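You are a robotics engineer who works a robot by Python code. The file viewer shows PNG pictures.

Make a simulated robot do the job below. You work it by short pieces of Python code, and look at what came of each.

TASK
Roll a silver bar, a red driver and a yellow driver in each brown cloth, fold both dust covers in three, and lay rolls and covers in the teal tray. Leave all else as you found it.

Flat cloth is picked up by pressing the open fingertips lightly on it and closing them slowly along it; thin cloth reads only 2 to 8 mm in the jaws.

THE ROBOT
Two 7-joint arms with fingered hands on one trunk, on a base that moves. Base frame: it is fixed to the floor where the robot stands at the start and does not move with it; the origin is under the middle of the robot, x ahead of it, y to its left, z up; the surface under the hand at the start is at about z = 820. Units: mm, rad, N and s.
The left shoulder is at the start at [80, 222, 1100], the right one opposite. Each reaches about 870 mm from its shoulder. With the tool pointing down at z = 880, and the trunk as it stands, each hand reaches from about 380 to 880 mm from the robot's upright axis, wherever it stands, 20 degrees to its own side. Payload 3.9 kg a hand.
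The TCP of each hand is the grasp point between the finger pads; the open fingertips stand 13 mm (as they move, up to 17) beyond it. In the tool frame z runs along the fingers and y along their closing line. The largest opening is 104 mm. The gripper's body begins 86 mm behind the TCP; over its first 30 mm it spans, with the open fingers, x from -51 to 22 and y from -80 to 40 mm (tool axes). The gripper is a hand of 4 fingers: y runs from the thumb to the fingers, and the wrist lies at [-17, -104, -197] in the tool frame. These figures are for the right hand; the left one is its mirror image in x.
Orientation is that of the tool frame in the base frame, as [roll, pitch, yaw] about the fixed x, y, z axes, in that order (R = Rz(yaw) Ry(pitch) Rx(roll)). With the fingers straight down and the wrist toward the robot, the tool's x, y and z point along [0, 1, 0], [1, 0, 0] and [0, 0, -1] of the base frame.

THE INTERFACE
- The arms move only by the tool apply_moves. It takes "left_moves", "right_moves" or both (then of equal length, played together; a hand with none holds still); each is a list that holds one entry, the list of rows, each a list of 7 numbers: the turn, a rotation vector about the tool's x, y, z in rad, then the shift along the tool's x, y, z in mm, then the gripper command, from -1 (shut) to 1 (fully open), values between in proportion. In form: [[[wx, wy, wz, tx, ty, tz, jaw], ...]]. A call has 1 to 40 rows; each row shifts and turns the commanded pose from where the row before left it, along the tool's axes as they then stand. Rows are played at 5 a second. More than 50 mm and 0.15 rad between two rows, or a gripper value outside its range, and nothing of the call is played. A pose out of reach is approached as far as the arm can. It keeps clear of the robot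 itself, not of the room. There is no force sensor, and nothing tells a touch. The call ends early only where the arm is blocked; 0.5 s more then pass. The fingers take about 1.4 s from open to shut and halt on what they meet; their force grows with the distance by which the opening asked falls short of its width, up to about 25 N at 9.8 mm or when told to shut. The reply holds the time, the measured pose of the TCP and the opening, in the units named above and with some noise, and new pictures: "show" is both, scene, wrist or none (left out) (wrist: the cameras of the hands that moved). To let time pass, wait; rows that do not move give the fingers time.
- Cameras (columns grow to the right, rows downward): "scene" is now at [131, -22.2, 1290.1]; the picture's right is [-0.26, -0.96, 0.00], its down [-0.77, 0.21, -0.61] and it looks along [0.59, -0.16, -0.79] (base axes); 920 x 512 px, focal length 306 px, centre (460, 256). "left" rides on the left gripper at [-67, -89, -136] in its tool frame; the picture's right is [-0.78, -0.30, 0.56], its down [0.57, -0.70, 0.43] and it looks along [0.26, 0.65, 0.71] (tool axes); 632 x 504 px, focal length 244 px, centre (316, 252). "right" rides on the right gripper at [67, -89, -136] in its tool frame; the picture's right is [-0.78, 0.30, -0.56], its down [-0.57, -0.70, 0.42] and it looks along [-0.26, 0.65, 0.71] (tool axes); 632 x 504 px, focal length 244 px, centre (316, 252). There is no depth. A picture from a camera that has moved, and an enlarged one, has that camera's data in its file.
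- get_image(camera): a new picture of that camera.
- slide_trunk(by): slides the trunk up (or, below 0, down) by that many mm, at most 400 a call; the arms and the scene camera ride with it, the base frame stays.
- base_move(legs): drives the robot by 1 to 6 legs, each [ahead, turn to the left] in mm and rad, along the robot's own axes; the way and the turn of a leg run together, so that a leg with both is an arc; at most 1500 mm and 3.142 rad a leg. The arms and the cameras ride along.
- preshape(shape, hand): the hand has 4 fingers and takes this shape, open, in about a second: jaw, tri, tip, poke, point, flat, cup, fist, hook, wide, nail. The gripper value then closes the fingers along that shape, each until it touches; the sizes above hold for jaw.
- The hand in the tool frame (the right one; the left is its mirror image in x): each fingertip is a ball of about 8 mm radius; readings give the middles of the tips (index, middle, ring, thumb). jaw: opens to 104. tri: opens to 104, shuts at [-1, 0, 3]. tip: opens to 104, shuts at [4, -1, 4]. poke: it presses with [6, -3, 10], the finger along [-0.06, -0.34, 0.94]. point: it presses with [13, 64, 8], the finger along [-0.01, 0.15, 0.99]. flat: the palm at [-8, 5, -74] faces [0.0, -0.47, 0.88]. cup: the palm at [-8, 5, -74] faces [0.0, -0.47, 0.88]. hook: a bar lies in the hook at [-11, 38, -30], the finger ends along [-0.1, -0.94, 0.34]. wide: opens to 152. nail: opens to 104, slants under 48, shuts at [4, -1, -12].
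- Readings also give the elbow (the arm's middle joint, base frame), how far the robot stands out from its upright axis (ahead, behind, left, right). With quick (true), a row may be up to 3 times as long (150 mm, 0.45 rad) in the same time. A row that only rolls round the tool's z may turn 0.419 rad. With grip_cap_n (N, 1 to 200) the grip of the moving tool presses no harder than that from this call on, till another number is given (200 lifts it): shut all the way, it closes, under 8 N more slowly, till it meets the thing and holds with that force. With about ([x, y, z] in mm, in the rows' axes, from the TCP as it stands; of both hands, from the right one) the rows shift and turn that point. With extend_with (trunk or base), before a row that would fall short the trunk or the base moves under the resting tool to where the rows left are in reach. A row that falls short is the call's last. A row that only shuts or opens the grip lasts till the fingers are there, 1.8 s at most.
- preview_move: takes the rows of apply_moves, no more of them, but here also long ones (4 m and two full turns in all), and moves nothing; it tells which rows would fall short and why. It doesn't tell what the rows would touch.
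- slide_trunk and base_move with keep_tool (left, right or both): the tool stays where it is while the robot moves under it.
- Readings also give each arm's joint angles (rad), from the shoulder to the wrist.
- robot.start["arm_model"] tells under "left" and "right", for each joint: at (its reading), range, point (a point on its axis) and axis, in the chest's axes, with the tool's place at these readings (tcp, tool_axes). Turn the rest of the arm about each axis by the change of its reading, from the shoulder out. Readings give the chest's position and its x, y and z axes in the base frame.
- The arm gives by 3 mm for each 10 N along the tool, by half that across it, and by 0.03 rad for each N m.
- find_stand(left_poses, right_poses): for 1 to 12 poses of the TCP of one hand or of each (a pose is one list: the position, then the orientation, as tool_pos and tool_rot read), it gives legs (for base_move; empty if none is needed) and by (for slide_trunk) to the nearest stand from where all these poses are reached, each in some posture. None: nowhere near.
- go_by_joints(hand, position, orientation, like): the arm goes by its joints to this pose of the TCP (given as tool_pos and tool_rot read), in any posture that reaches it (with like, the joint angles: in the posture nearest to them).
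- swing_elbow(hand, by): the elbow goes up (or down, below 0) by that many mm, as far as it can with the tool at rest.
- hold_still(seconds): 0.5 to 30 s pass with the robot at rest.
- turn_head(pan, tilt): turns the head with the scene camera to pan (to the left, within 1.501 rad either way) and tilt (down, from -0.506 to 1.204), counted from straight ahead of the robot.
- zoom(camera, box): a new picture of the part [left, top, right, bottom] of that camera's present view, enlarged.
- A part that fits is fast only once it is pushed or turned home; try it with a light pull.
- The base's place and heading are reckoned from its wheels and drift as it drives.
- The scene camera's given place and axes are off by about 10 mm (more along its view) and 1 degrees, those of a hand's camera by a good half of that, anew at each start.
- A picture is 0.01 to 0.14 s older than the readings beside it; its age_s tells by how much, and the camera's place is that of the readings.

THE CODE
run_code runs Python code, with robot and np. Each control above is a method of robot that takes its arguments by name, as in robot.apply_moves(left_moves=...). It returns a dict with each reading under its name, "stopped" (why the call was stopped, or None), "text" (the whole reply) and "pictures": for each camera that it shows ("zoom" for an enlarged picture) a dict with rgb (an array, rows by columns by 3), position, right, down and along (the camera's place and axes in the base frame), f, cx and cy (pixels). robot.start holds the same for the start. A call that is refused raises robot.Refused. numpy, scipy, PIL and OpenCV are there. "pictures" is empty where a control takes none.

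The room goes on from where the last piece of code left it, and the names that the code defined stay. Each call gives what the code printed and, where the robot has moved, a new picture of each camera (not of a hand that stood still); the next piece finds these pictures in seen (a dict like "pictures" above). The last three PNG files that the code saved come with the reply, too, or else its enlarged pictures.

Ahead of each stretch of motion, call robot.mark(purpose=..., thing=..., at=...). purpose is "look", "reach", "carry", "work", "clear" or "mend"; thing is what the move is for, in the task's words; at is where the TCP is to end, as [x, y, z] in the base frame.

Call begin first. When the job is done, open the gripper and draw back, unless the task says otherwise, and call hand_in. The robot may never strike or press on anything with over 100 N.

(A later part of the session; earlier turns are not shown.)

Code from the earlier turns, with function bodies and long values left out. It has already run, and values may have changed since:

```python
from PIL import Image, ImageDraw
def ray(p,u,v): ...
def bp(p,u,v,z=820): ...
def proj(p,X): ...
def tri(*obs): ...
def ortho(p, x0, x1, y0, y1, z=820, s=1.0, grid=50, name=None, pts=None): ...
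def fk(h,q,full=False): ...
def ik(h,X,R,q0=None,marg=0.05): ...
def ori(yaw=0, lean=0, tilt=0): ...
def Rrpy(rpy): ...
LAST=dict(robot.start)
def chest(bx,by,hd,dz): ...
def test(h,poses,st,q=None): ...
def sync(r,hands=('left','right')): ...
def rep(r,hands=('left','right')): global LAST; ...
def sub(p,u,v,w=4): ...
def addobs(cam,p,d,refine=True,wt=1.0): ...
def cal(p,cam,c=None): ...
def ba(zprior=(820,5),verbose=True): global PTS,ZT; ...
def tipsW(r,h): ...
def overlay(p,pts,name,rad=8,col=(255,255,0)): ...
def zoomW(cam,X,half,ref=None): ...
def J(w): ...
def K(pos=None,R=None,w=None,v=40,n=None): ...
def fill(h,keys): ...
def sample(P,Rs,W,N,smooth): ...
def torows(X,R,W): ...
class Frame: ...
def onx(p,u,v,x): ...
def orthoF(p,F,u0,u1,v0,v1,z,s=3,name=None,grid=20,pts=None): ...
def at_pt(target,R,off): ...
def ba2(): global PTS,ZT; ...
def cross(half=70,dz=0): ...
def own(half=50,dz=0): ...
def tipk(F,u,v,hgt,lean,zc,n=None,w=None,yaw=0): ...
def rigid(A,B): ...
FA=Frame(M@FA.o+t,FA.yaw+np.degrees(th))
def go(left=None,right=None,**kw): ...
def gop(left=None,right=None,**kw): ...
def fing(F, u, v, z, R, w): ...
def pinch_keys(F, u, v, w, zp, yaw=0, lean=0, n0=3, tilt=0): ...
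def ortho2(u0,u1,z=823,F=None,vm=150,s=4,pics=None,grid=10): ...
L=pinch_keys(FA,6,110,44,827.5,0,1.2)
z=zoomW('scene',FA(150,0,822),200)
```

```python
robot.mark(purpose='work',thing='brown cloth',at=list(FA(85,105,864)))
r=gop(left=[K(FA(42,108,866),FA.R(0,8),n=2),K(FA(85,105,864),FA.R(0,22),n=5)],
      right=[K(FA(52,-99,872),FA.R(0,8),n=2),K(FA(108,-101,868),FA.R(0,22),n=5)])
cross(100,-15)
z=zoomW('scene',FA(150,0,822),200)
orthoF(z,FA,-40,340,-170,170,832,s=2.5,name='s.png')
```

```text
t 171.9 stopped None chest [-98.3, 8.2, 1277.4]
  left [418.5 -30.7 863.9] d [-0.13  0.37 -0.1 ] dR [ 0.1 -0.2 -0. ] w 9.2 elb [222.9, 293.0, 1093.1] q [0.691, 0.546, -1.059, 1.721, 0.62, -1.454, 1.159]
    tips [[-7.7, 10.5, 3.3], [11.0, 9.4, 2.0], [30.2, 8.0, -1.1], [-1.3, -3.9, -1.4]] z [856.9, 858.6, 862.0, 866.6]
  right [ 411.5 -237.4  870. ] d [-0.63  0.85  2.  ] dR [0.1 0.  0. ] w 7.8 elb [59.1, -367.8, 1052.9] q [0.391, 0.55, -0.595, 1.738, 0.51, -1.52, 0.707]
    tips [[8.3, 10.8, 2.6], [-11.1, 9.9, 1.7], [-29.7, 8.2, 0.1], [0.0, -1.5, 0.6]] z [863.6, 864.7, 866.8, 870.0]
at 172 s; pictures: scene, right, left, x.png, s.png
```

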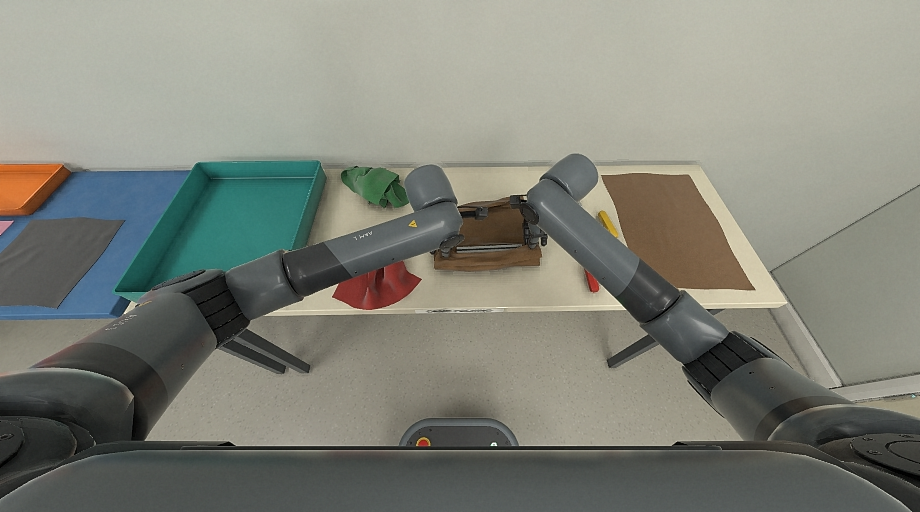

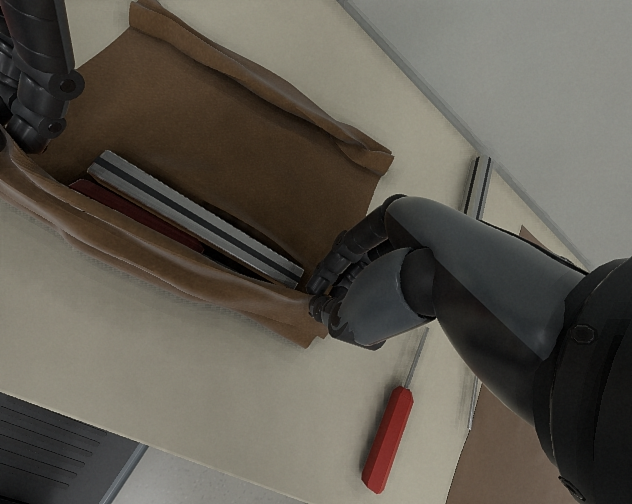

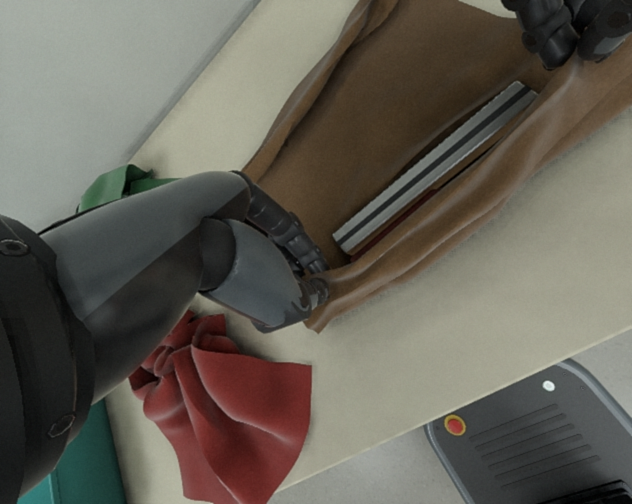

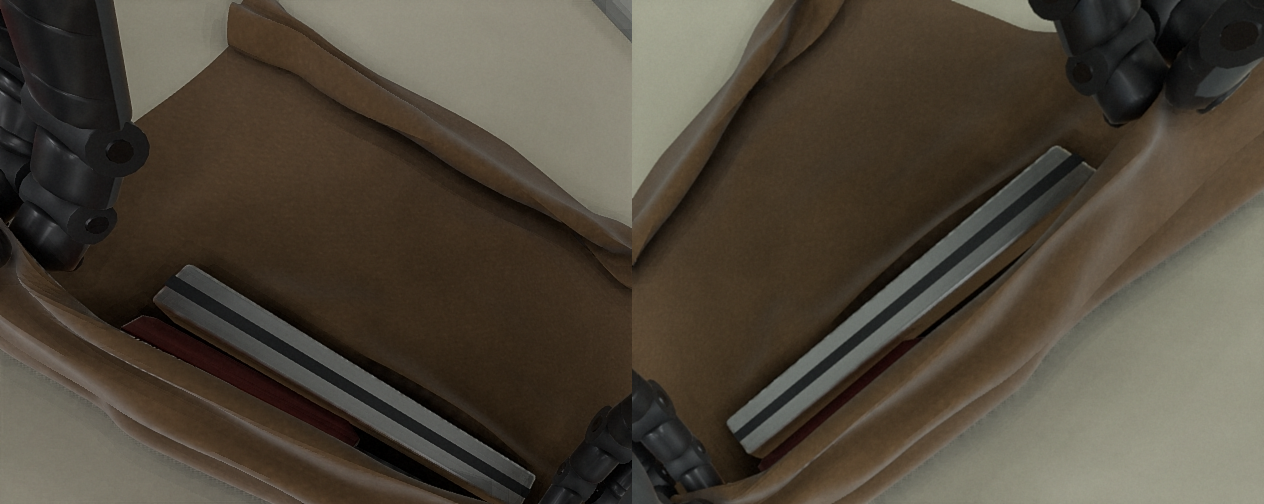

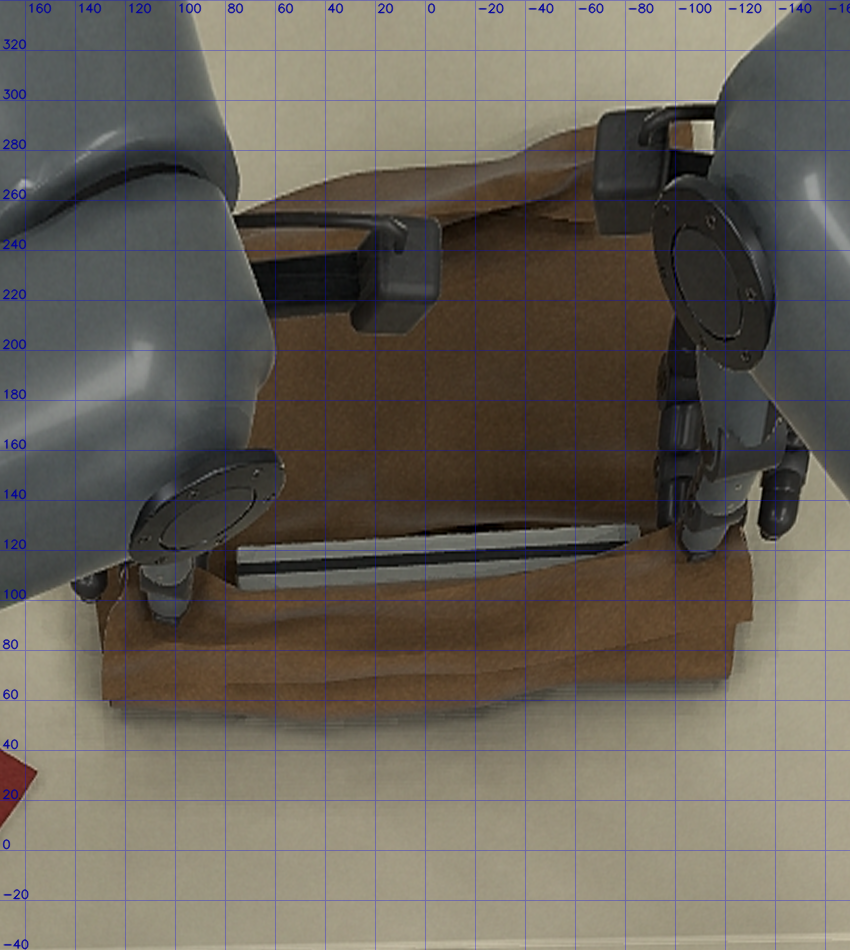

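```python
robot.mark(purpose='work',thing='brown cloth',at=list(FA(140,105,855)))
r=gop(left=[K(FA(115,105,862),FA.R(0,29),n=3),K(FA(140,105,856),FA.R(0,35),n=3)],
      right=[K(FA(134,-101,866),FA.R(0,29),n=3),K(FA(156,-102,860),FA.R(0,35),n=3)])
cross(100,-15)
z=zoomW('scene',FA(150,0,822),200)
orthoF(z,FA,-40,340,-170,170,832,s=2.5,name='s.png')
```

```text
t 173.7 stopped None chest [-97.9, 8.1, 1277.4]
  left [472.4 -38.1 855.4] d [-0.67  0.78 -0.6 ] dR [-0.1 -0.2 -0.1] w 6.7 elb [257.2, 225.1, 1118.9] q [0.885, 0.363, -0.998, 1.234, 0.906, -1.466, 0.904]
    tips [[-7.7, 10.5, 3.3], [11.1, 9.3, 3.2], [29.7, 5.7, 0.3], [-1.0, -2.8, 0.1]] z [846.7, 847.4, 851.8, 856.9]
  right [ 459.3 -244.9  861.7] d [-0.2   1.15  1.7 ] dR [ 0.2 -0.2  0.1] w 7.8 elb [139.2, -332.9, 1087.0] q [0.675, 0.431, -0.606, 1.269, 0.705, -1.585, 0.565]
    tips [[8.3, 10.8, 2.6], [-11.1, 9.9, 1.7], [-29.7, 8.2, 0.1], [0.0, -1.5, 0.6]] z [853.4, 854.6, 856.8, 862.1]
at 174 s; pictures: scene, right, left, x.png, s.png
```

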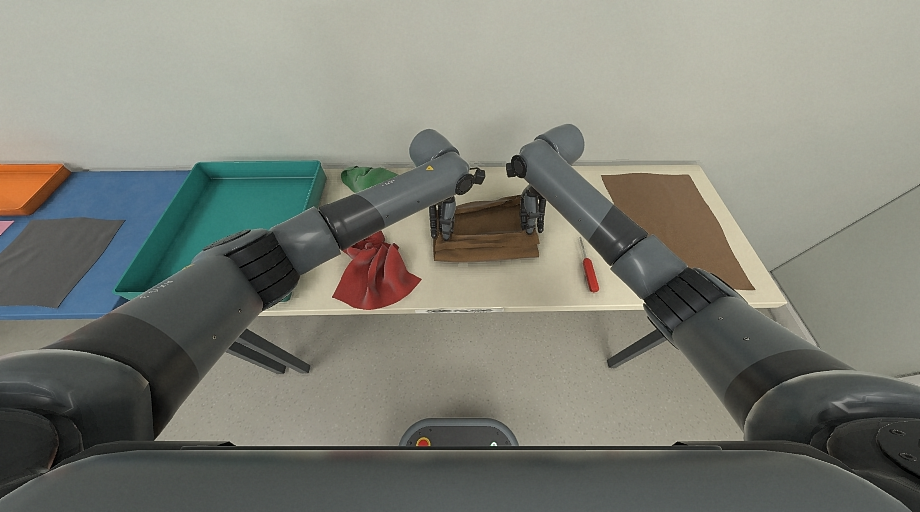

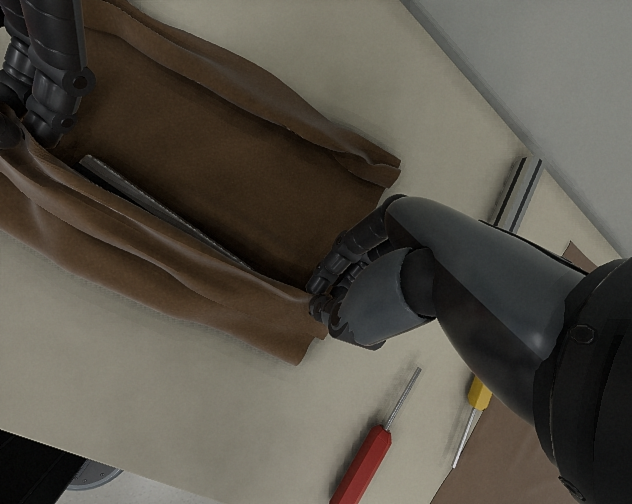

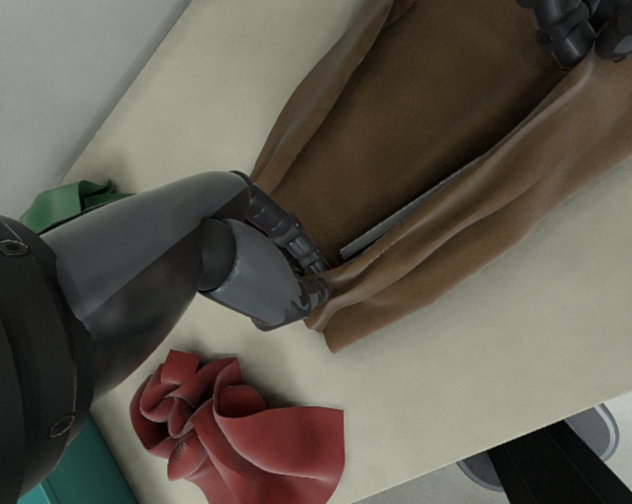

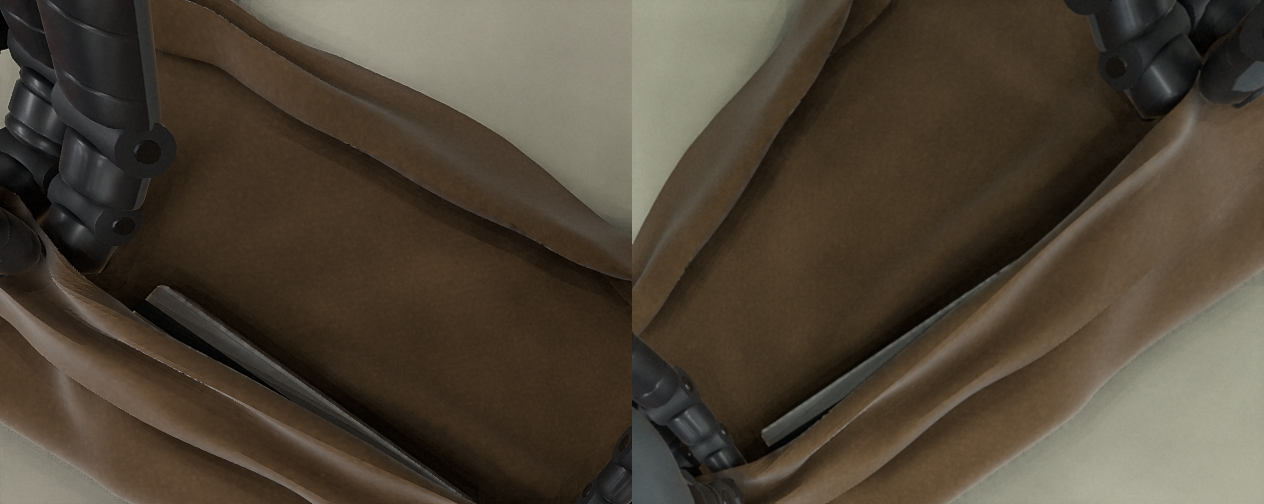

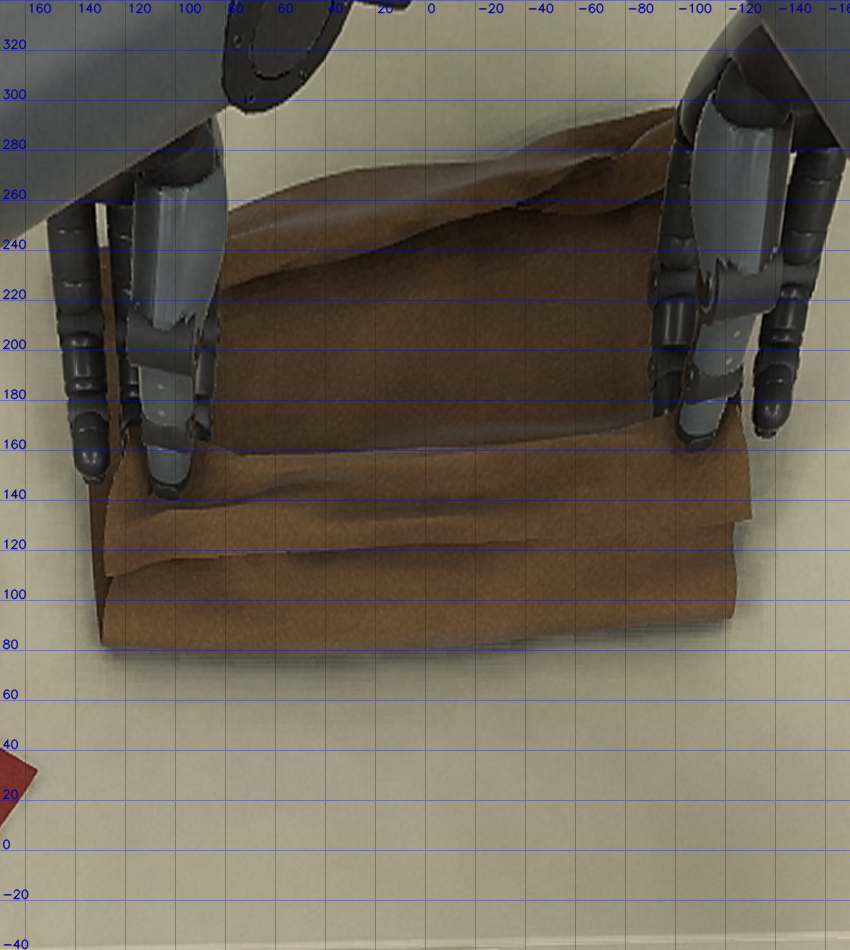

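```python
a=zoomW('right',FA(225,105,828),55)['rgb'];b=zoomW('right',FA(275,-80,828),55)['rgb']
c=zoomW('left',FA(235,70,828),55)['rgb'];d=zoomW('left',FA(265,-30,828),70)['rgb']
Image.fromarray(np.vstack([np.hstack([a,b]),np.hstack([c,d])])).save('x.png')
```

```text
at 174 s; pictures: x.png
```

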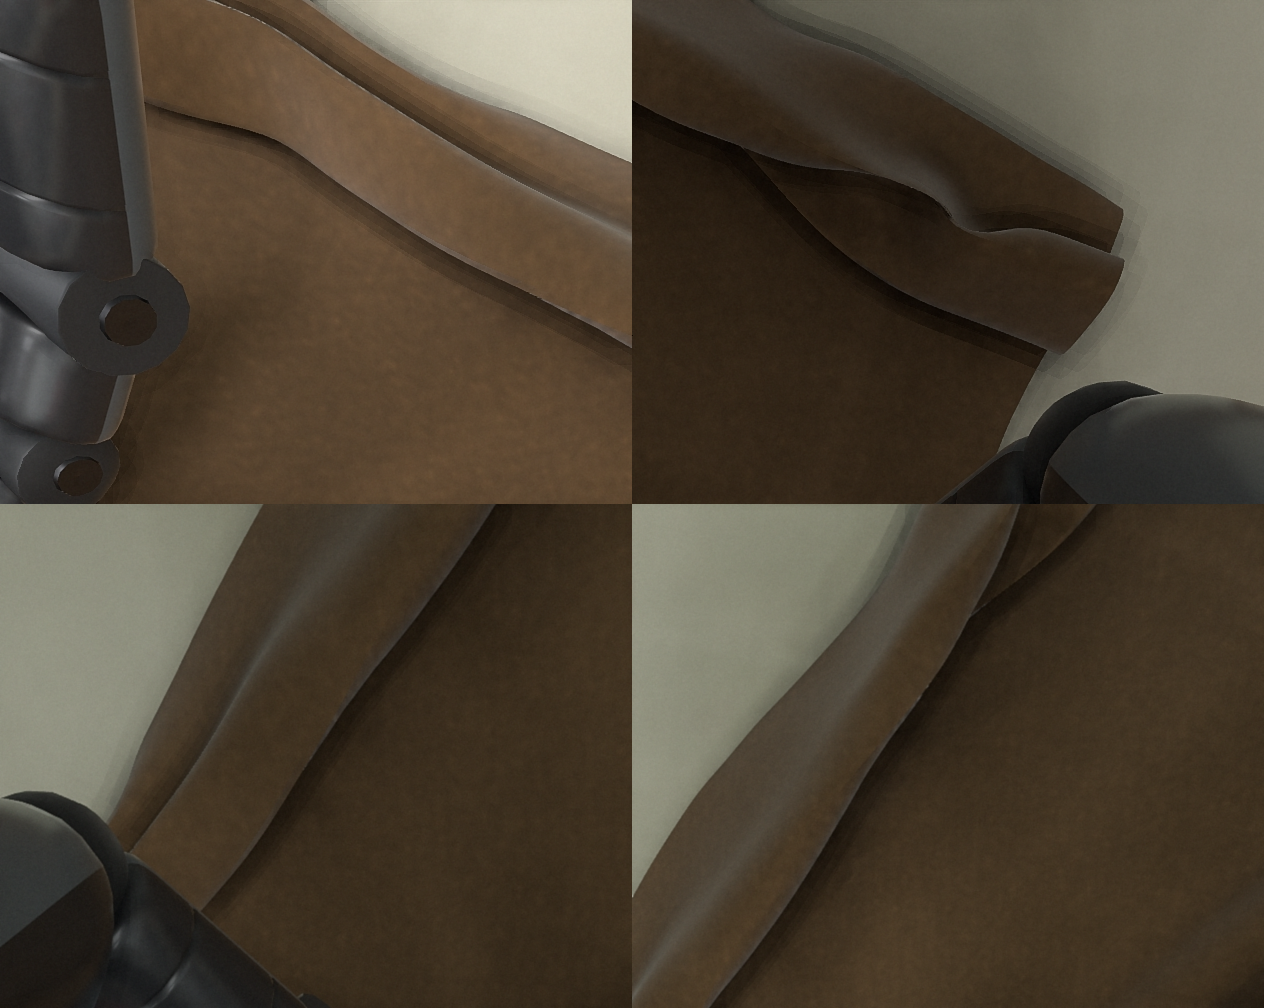

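```python
robot.mark(purpose='work',thing='brown cloth',at=list(FA(176,104,834)))
r=gop(left=[K(FA(186,104,855),FA.R(0,24),n=5),K(FA(186,104,843),FA.R(0,20),n=2),K(FA(177,104,834),FA.R(0,18),n=2)],
      right=[K(FA(198,-104,858),FA.R(0,24),n=5),K(FA(198,-104,846),FA.R(0,20),n=2),K(FA(189,-104,837),FA.R(0,18),n=2)])
cross(100,5)
z=zoomW('scene',FA(150,0,822),200)
orthoF(z,FA,20,340,-170,170,832,s=2.5,name='s.png')
```

```text
t 176.2 stopped None chest [-98.0, 8.0, 1277.5]
  left [509.1 -44.8 834.3] d [-0.46  0.33  0.3 ] dR [-0.1 -0.1 -0.1] w 6.7 elb [248.0, 241.1, 1106.9] q [0.829, 0.403, -1.087, 1.297, 0.642, -1.229, 1.03]
    tips [[-7.7, 10.5, 3.3], [11.1, 9.3, 3.2], [29.7, 5.7, 0.3], [-1.0, -2.8, 0.1]] z [827.9, 828.4, 832.2, 835.1]
  right [ 491.8 -251.5  838.4] d [-0.08  1.22  1.4 ] dR [ 0.2 -0.1 -0.2] w 7.8 elb [110.9, -345.1, 1071.0] q [0.572, 0.471, -0.654, 1.36, 0.52, -1.29, 0.642]
    tips [[8.3, 10.8, 2.6], [-11.1, 9.9, 1.7], [-29.7, 8.2, 0.1], [0.0, -1.5, 0.6]] z [832.6, 833.7, 835.7, 838.3]
at 176 s; pictures: scene, right, left, x.png, s.png
```

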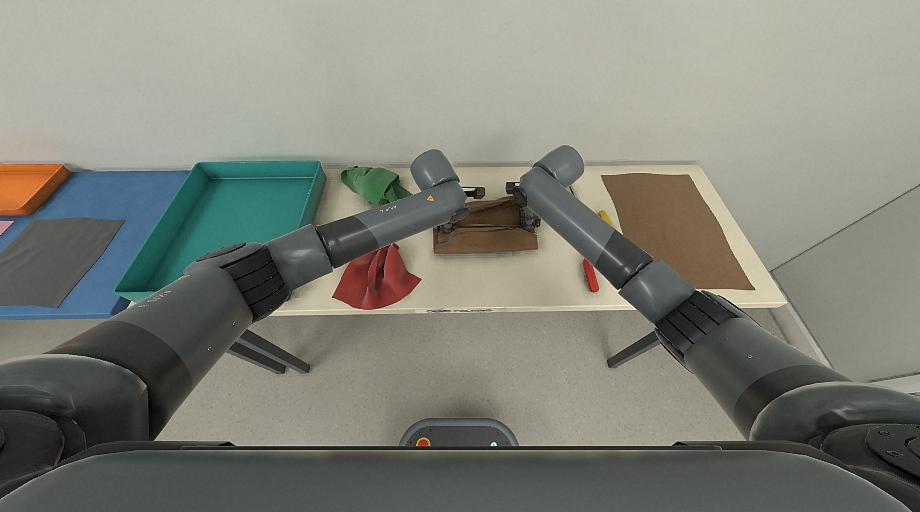

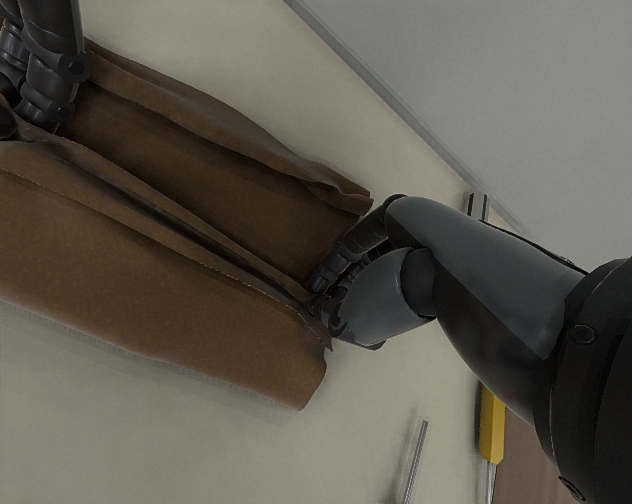

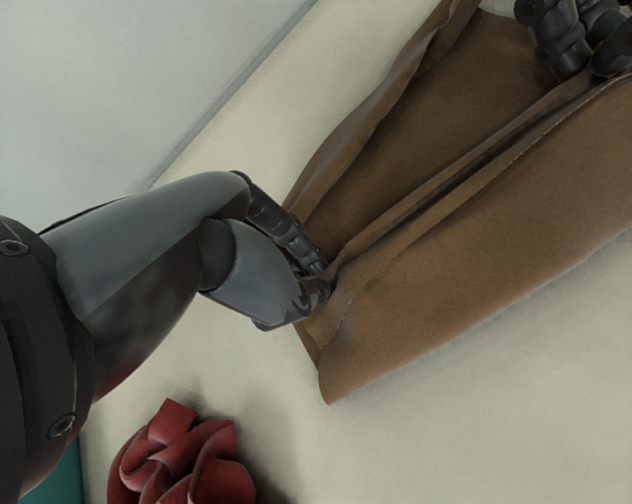

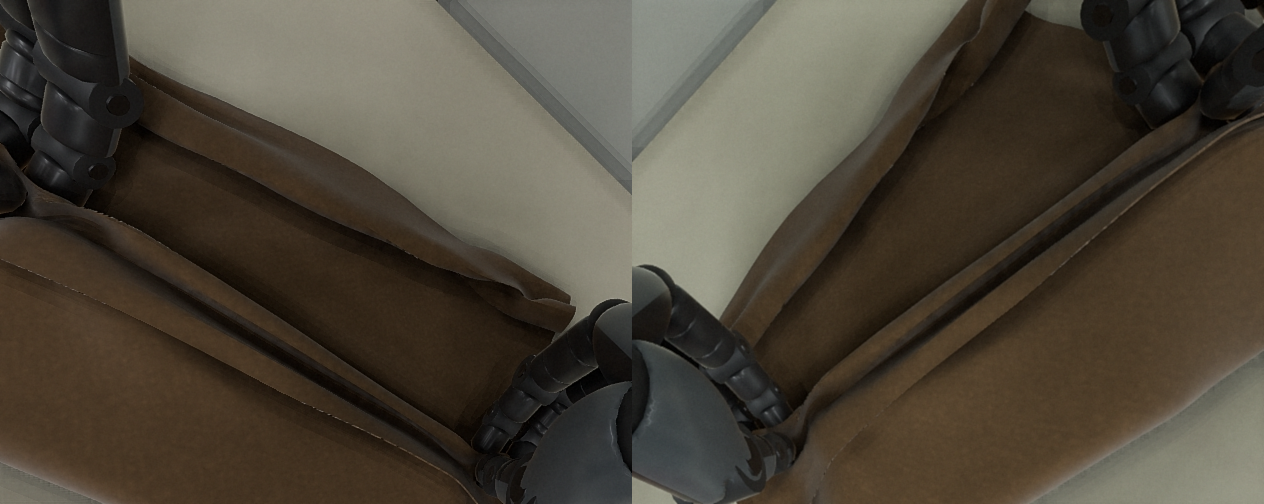

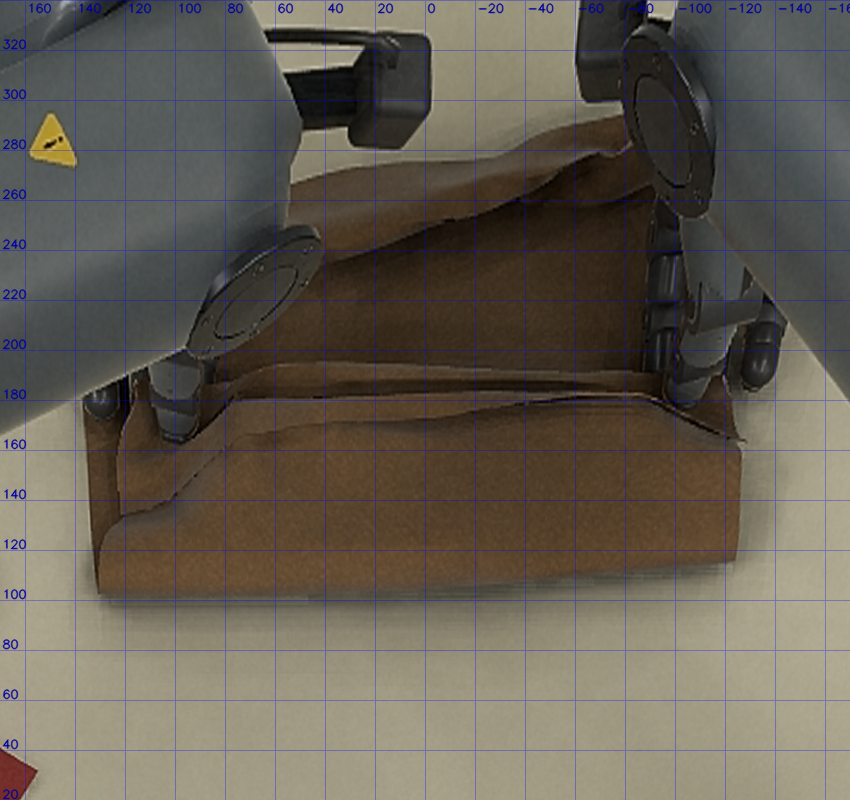

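```python
Lk=[K(FA(174,104,860),FA.R(0,18),n=2),K(FA(115,105,890),FA.R(0,10),n=3),K(FA(45,106,868),FA.R(0,2),n=3),K(FA(15,106,846),FA.R(0,0),n=2),K(FA(-41,106,838),FA.R(0,0),n=6)]
Rk=[K(FA(186,-104,864),FA.R(0,18),n=2),K(FA(120,-103,896),FA.R(0,10),n=3),K(FA(42,-102,872),FA.R(0,2),n=3),K(FA(6,-102,850),FA.R(0,0),n=2),K(FA(-57,-102,842),FA.R(0,0),n=6)]
r=go(left=Lk,right=Rk,preview=True)
print(LAST['stands out'],LAST['trunk travel left (down, up)'],LAST['robot x, y, heading'])
z=zoomW('scene',FA(-35,0,822),90);Image.fromarray(z['rgb']).save('x.png')
```

```text
16 rows: every row is in reach
left fingertips at the last pose, as now bent (base frame): [[303.0, -21.0, 835.0], [304.0, -2.0, 835.0], [304.0, 17.0, 838.0], [291.0, -12.0, 838.0]]
right fingertips at the last pose, as now bent (base frame): [[261.0, -208.0, 841.0], [257.0, -227.0, 841.0], [252.0, -246.0, 843.0], [247.0, -214.0, 844.0]]
[680.0, 240.0, 350.0, 400.0] [-730.0, 210.0] [-100.0, 4.0, -0.148]
at 176 s; pictures: scene, x.png
```

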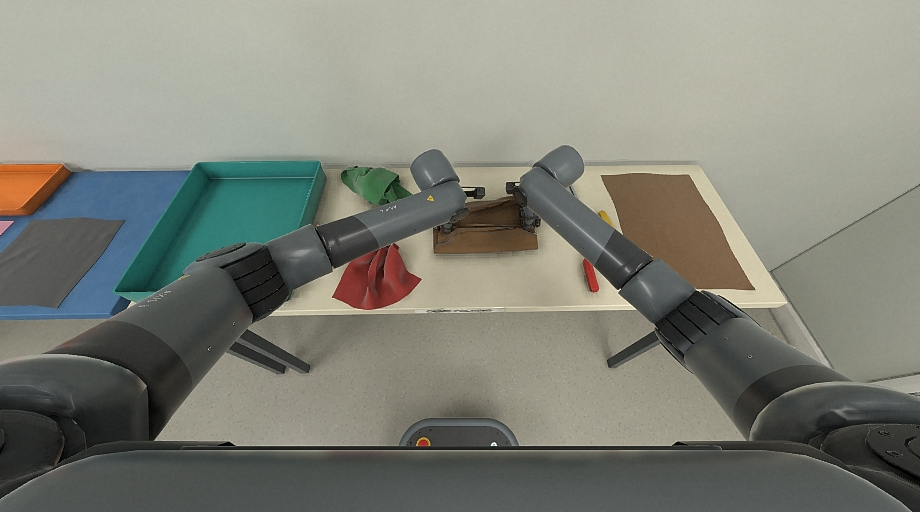

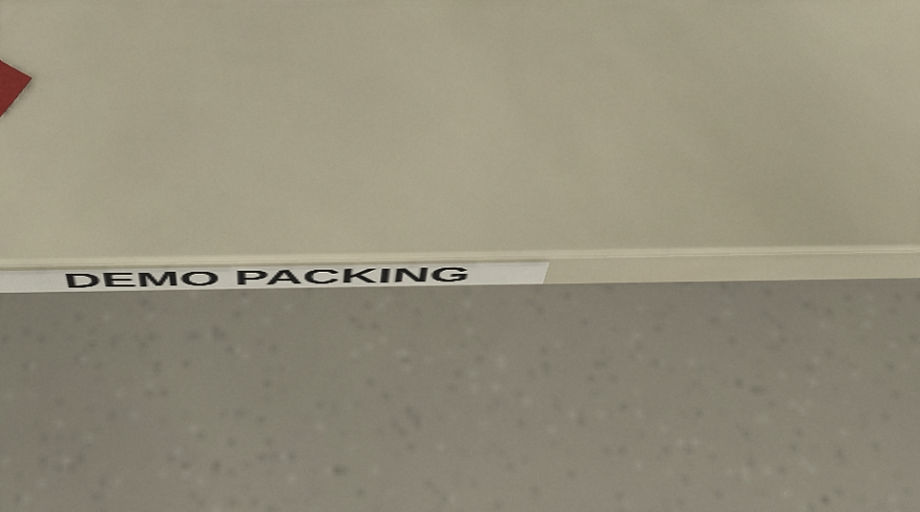

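```python
robot.mark(purpose='mend',thing='brown cloth',at=list(FA(-41,106,838)))
r=go(left=Lk[:4],right=Rk[:4])
z=zoomW('scene',FA(150,0,822),200)
orthoF(z,FA,-60,340,-170,170,832,s=2.5,name='s.png')
```

```text
t 178.6 stopped None chest [-97.9, 8.1, 1277.5]
  left [349.2 -19.9 845.6] d [-0.28  0.23 -0.4 ] dR [ 0.1 -0.2 -0.1] w 6.7 elb [162.0, 347.1, 1068.2] q [0.454, 0.681, -1.283, 2.012, -0.038, -1.36, 1.478]
    tips [[-7.7, 10.5, 3.3], [11.1, 9.3, 3.2], [29.7, 5.7, 0.3], [-1.0, -2.8, 0.1]] z [842.3, 842.5, 845.4, 845.5]
  right [ 311.2 -222.8  851.5] d [0.18 1.94 1.5 ] dR [ 0.3 -0.2 -0.2] w 7.8 elb [-100.0, -391.1, 1044.1] q [-0.129, 0.703, -0.695, 2.162, -0.082, -1.15, 0.949]
    tips [[8.3, 10.8, 2.6], [-11.1, 9.9, 1.7], [-29.7, 8.2, 0.1], [0.0, -1.5, 0.6]] z [849.0, 849.8, 851.3, 850.9]
at 179 s; pictures: scene, right, left, s.png
```

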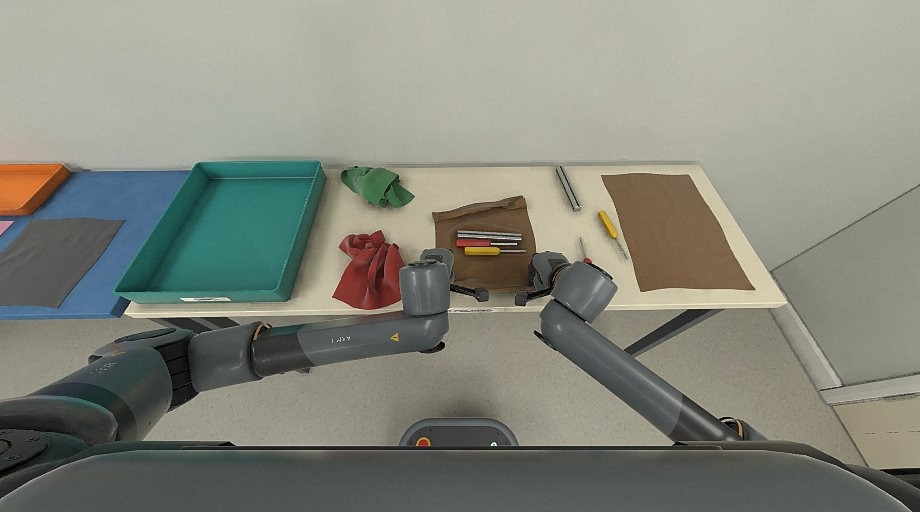

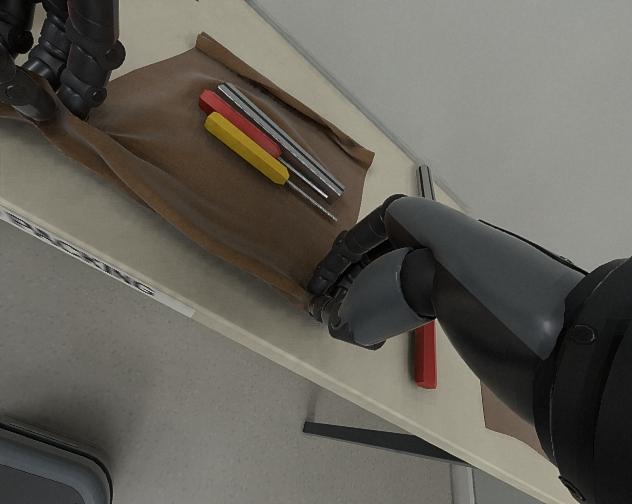

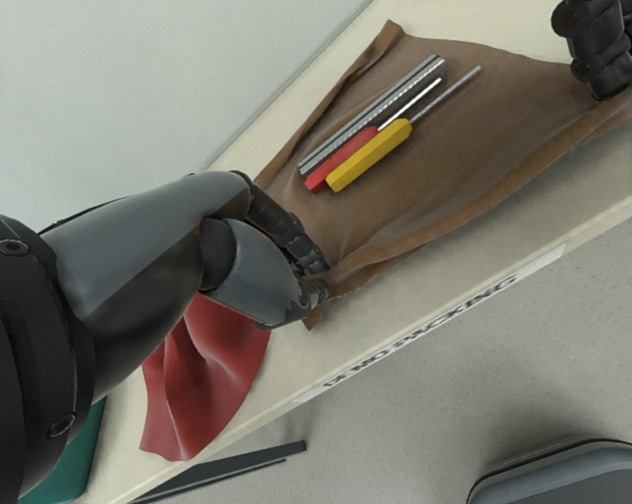

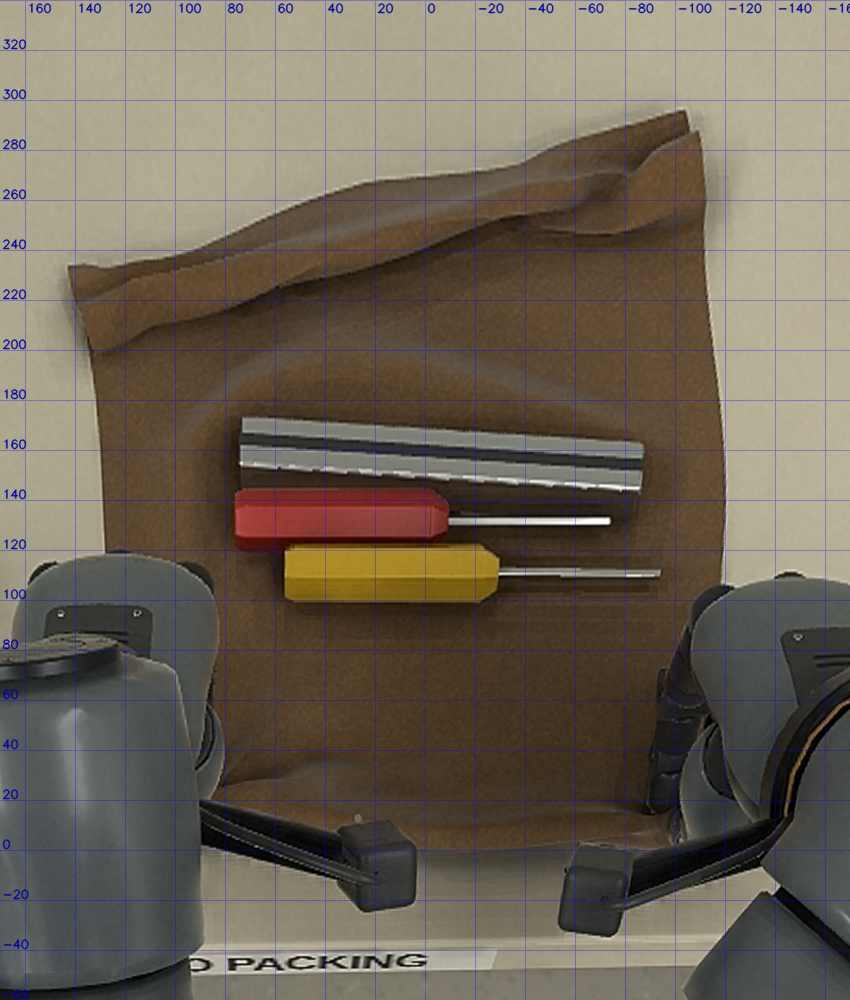

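```python
robot.mark(purpose='mend',thing='brown cloth',at=list(FA(-42,106,838)))
r=gop(left=[K(FA(-30,106,840),n=5),K(FA(-42,106,838),n=3),K(FA(-42,106,842),w=30,n=3),K(FA(-30,108,872),n=2)],
      right=[K(FA(-48,-102,844),n=5),K(FA(-62,-102,842),n=3),K(FA(-62,-102,846),w=30,n=3),K(FA(-48,-104,876),n=2)])
z=zoomW('scene',FA(100,0,822),200)
orthoF(z,FA,-90,300,-170,170,832,s=2.5,name='s.png')
```

```text
t 182.2 stopped None chest [-97.0, 7.9, 1277.1]
  left [305.  -11.3 871.3] d [-0.22  0.46 -0.7 ] dR [ 0.2 -0.1 -0.1] w 28.1 elb [146.0, 362.9, 1066.0] q [0.394, 0.726, -1.307, 2.185, -0.098, -1.477, 1.489]
    tips [[-8.9, 23.0, 3.7], [11.7, 23.0, 4.0], [31.2, 23.3, 0.4], [0.1, -24.5, 3.0]] z [867.6, 867.3, 871.0, 868.3]
  right [ 258.1 -218.   876.7] d [0.81 1.05 0.7 ] dR [ 0.2 -0.1 -0.2] w 30.6 elb [-145.1, -400.1, 1062.0] q [-0.284, 0.775, -0.691, 2.354, -0.159, -1.196, 0.972]
    tips [[8.3, 23.1, 3.5], [-11.6, 23.8, 4.4], [-30.4, 23.1, -0.2], [0.0, -24.2, 2.9]] z [873.3, 872.3, 876.8, 873.8]
at 184 s; pictures: scene, right, left, s.png
```

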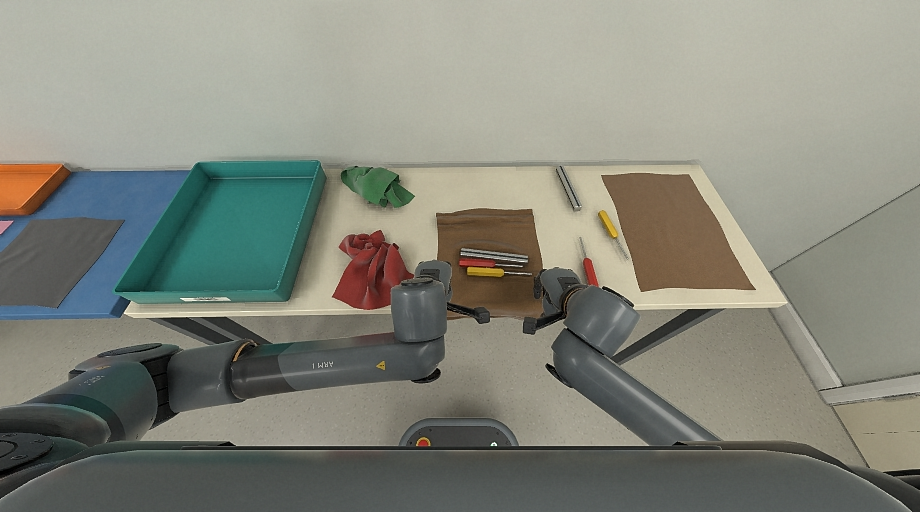

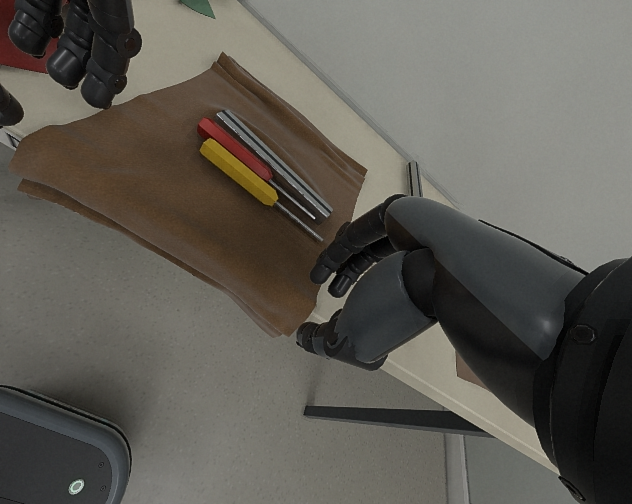

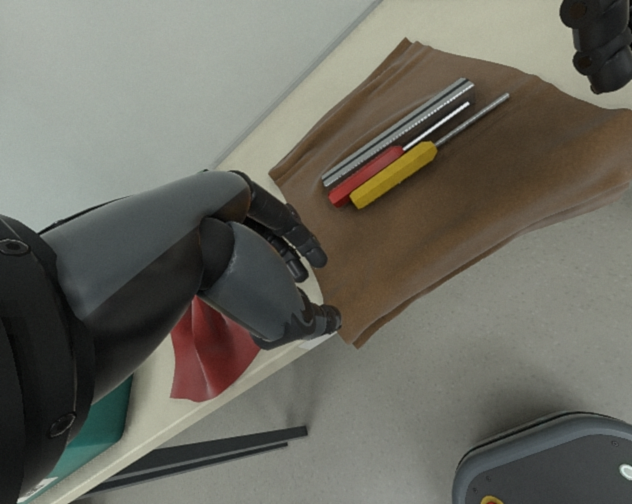

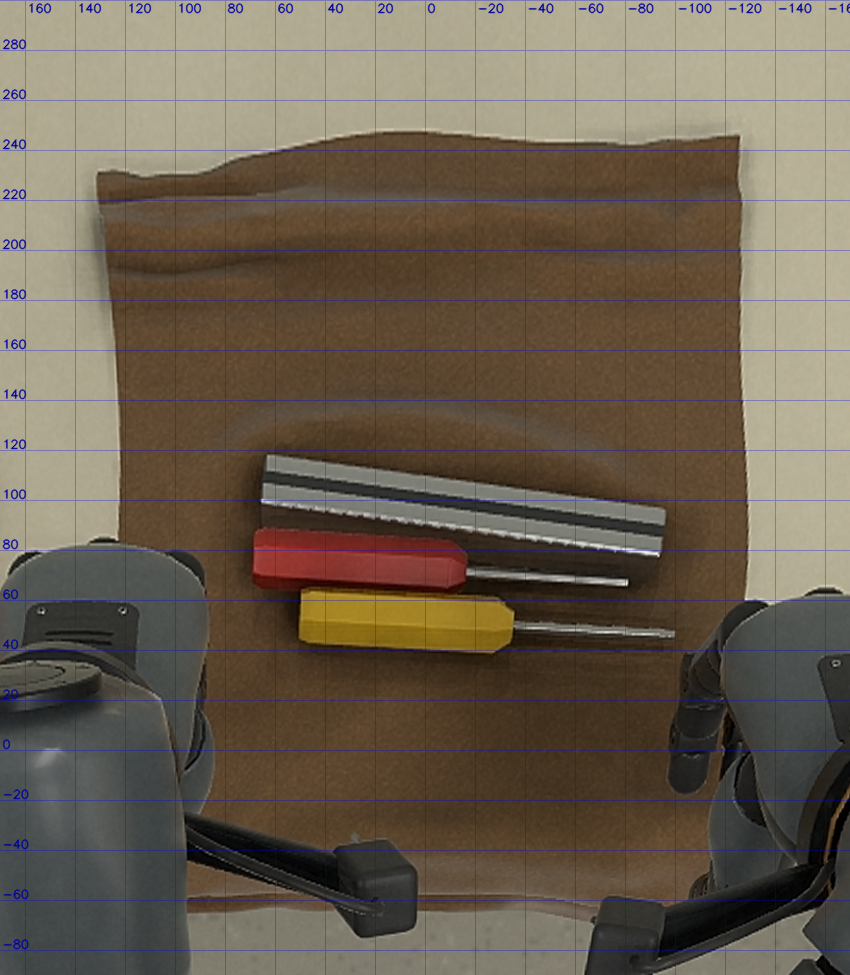

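```python
a=zoomW('right',FA(-45,90,805),60)['rgb'];b=zoomW('right',FA(-45,-70,805),60)['rgb']
c=zoomW('left',FA(-45,70,805),60)['rgb'];d=zoomW('left',FA(-45,-70,805),60)['rgb']
Image.fromarray(np.vstack([np.hstack([a,b]),np.hstack([c,d])])).save('x.png')
Image.fromarray(zoomW('scene',FA(-45,0,805),85)['rgb']).save('s.png')
```

```text
at 184 s; pictures: x.png, s.png
```

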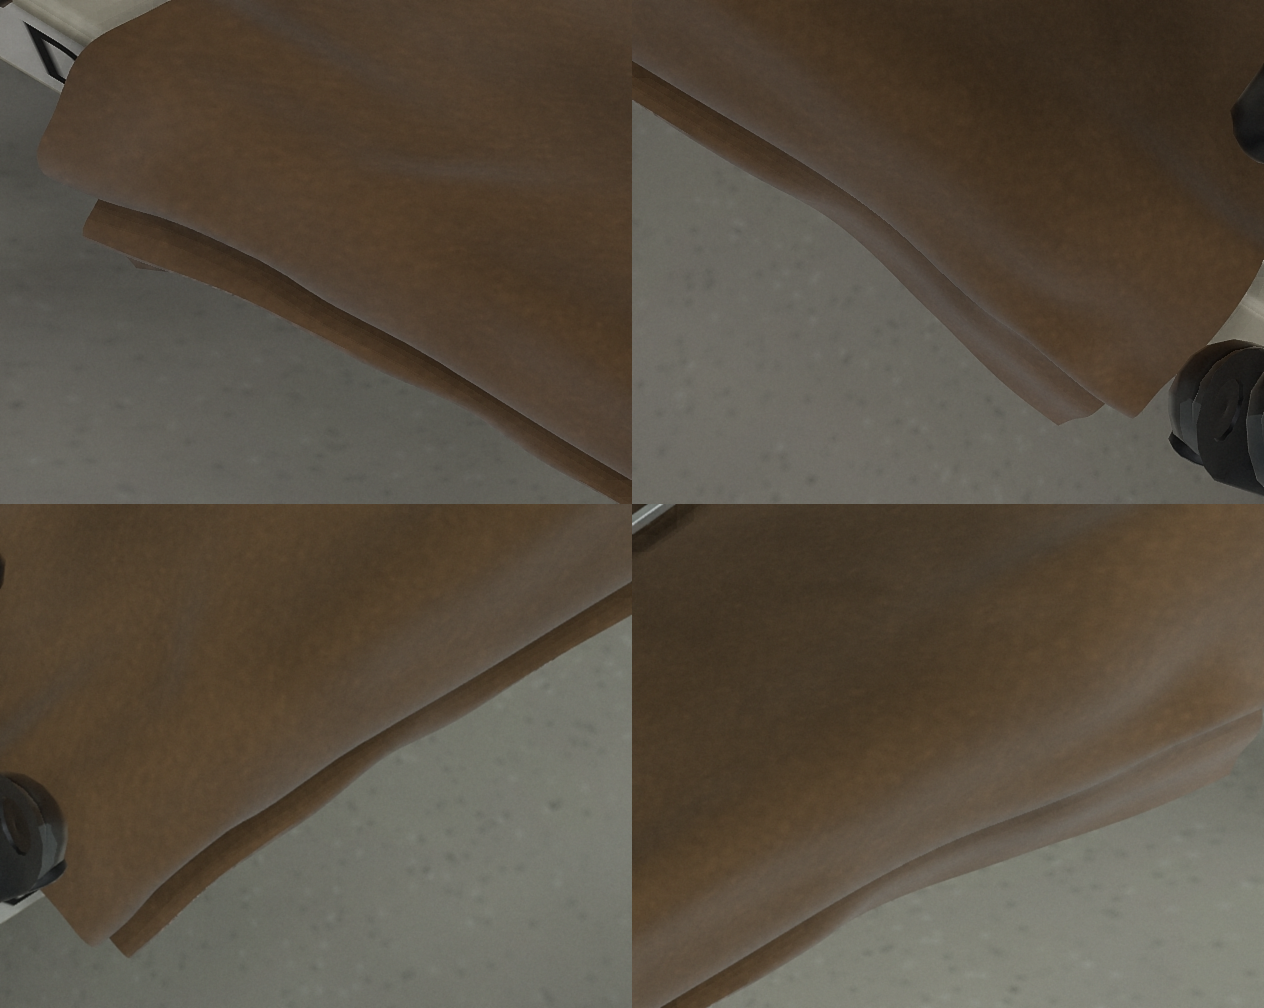

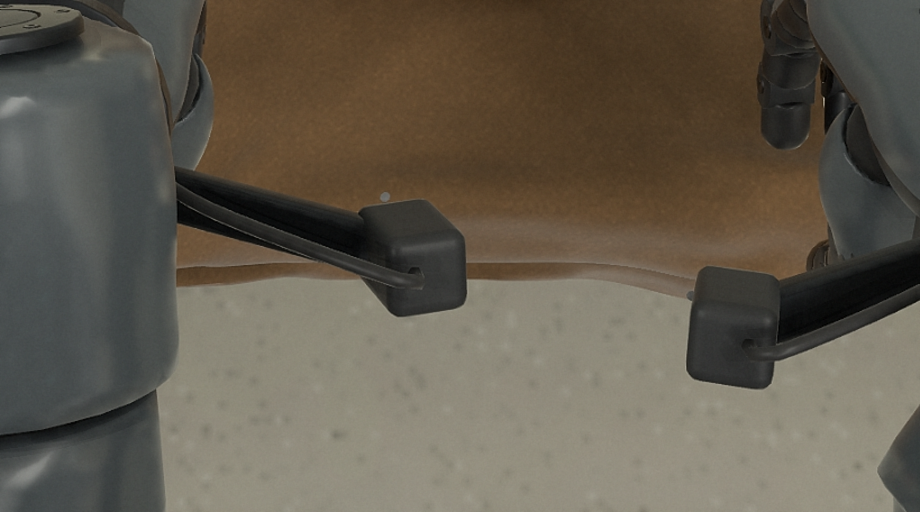

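```python
Rd=FA.R(30,8)
Lk=[K(FA(40,60,895),FA.R(0,0),55,n=3),K(FA(73,-26,872),FA.R(0,0),72,n=3),K(FA(73,-26,834.5),n=3),K(FA(69,-26,834.5),w=70,n=1)]
Rk=[K(FA(90,-95,900),FA.R(18,4),30,n=3),K(fing(FA,226,-5,868,Rd,30),Rd,30,n=4),K(fing(FA,228,-5,840,Rd,30),n=2),K(fing(FA,228,-5,832,Rd,30),n=1)]
r=go(left=Lk+[K(n=8)],right=Rk+[K(fing(FA,315,-5,832,Rd,30),n=8)],preview=True)
```

```text
20 rows: every row is in reach
left fingertips at the last pose, as now bent (base frame): [[405.0, -170.0, 830.0], [408.0, -150.0, 830.0], [411.0, -130.0, 834.0], [360.0, -154.0, 831.0]]
right fingertips at the last pose, as now bent (base frame): [[627.0, -164.0, 826.0], [635.0, -182.0, 826.0], [643.0, -201.0, 830.0], [588.0, -189.0, 834.0]]
at 184 s; pictures: scene
```

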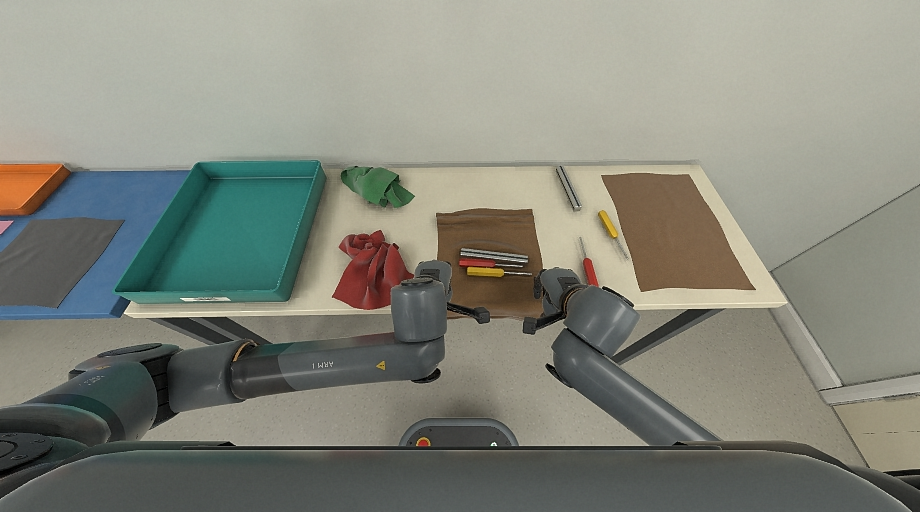

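```python
robot.mark(purpose='mend',thing='brown cloth',at=list(fing(FA,228,-5,832,Rd,30)))
Lk=[K(FA(20,85,885),FA.R(0,0),55,n=3),K(FA(73,-26,866),FA.R(0,0),72,n=5),K(FA(73,-26,834.5),n=3),K(FA(69.5,-26,834.5),w=70,n=1)]
Rk=[K(FA(90,-100,900),FA.R(18,4),30,n=3),K(fing(FA,226,-5,868,Rd,30),Rd,30,n=4),K(fing(FA,228,-5,840,Rd,30),n=2),K(fing(FA,228,-5,832,Rd,30),n=2),K(n=1)]
r=go(left=Lk,right=Rk)
own(80,-5)
```

```text
t 186.8 stopped None chest [-98.9, 8.1, 1277.5]
  left [ 384.1 -157.3  833.7] d [-0.58  1.24 -0.8 ] dR [-0. -0. -0.] w 69.9 elb [200.0, 210.9, 1057.1] q [0.667, 0.241, -1.316, 1.532, 0.045, -1.36, 1.494]
    tips [[-10.9, 42.7, 4.8], [11.4, 43.2, 4.5], [33.1, 41.6, 0.9], [0.2, -43.1, 3.0]] z [828.9, 829.2, 832.8, 830.7]
  right [ 525.6 -166.2  839.2] d [2.13 2.52 7.2 ] dR [ 0.3 -0.5 -0. ] w 29.2 elb [132.9, -333.9, 1083.0] q [0.667, 0.449, -0.817, 1.321, 0.665, -1.002, 0.255]
    tips [[9.2, 21.2, 4.3], [-11.3, 22.2, 4.9], [-30.4, 23.1, -0.2], [0.0, -24.2, 2.9]] z [832.2, 831.4, 836.4, 839.5]
at 187 s; pictures: scene, right, left, w.png
```

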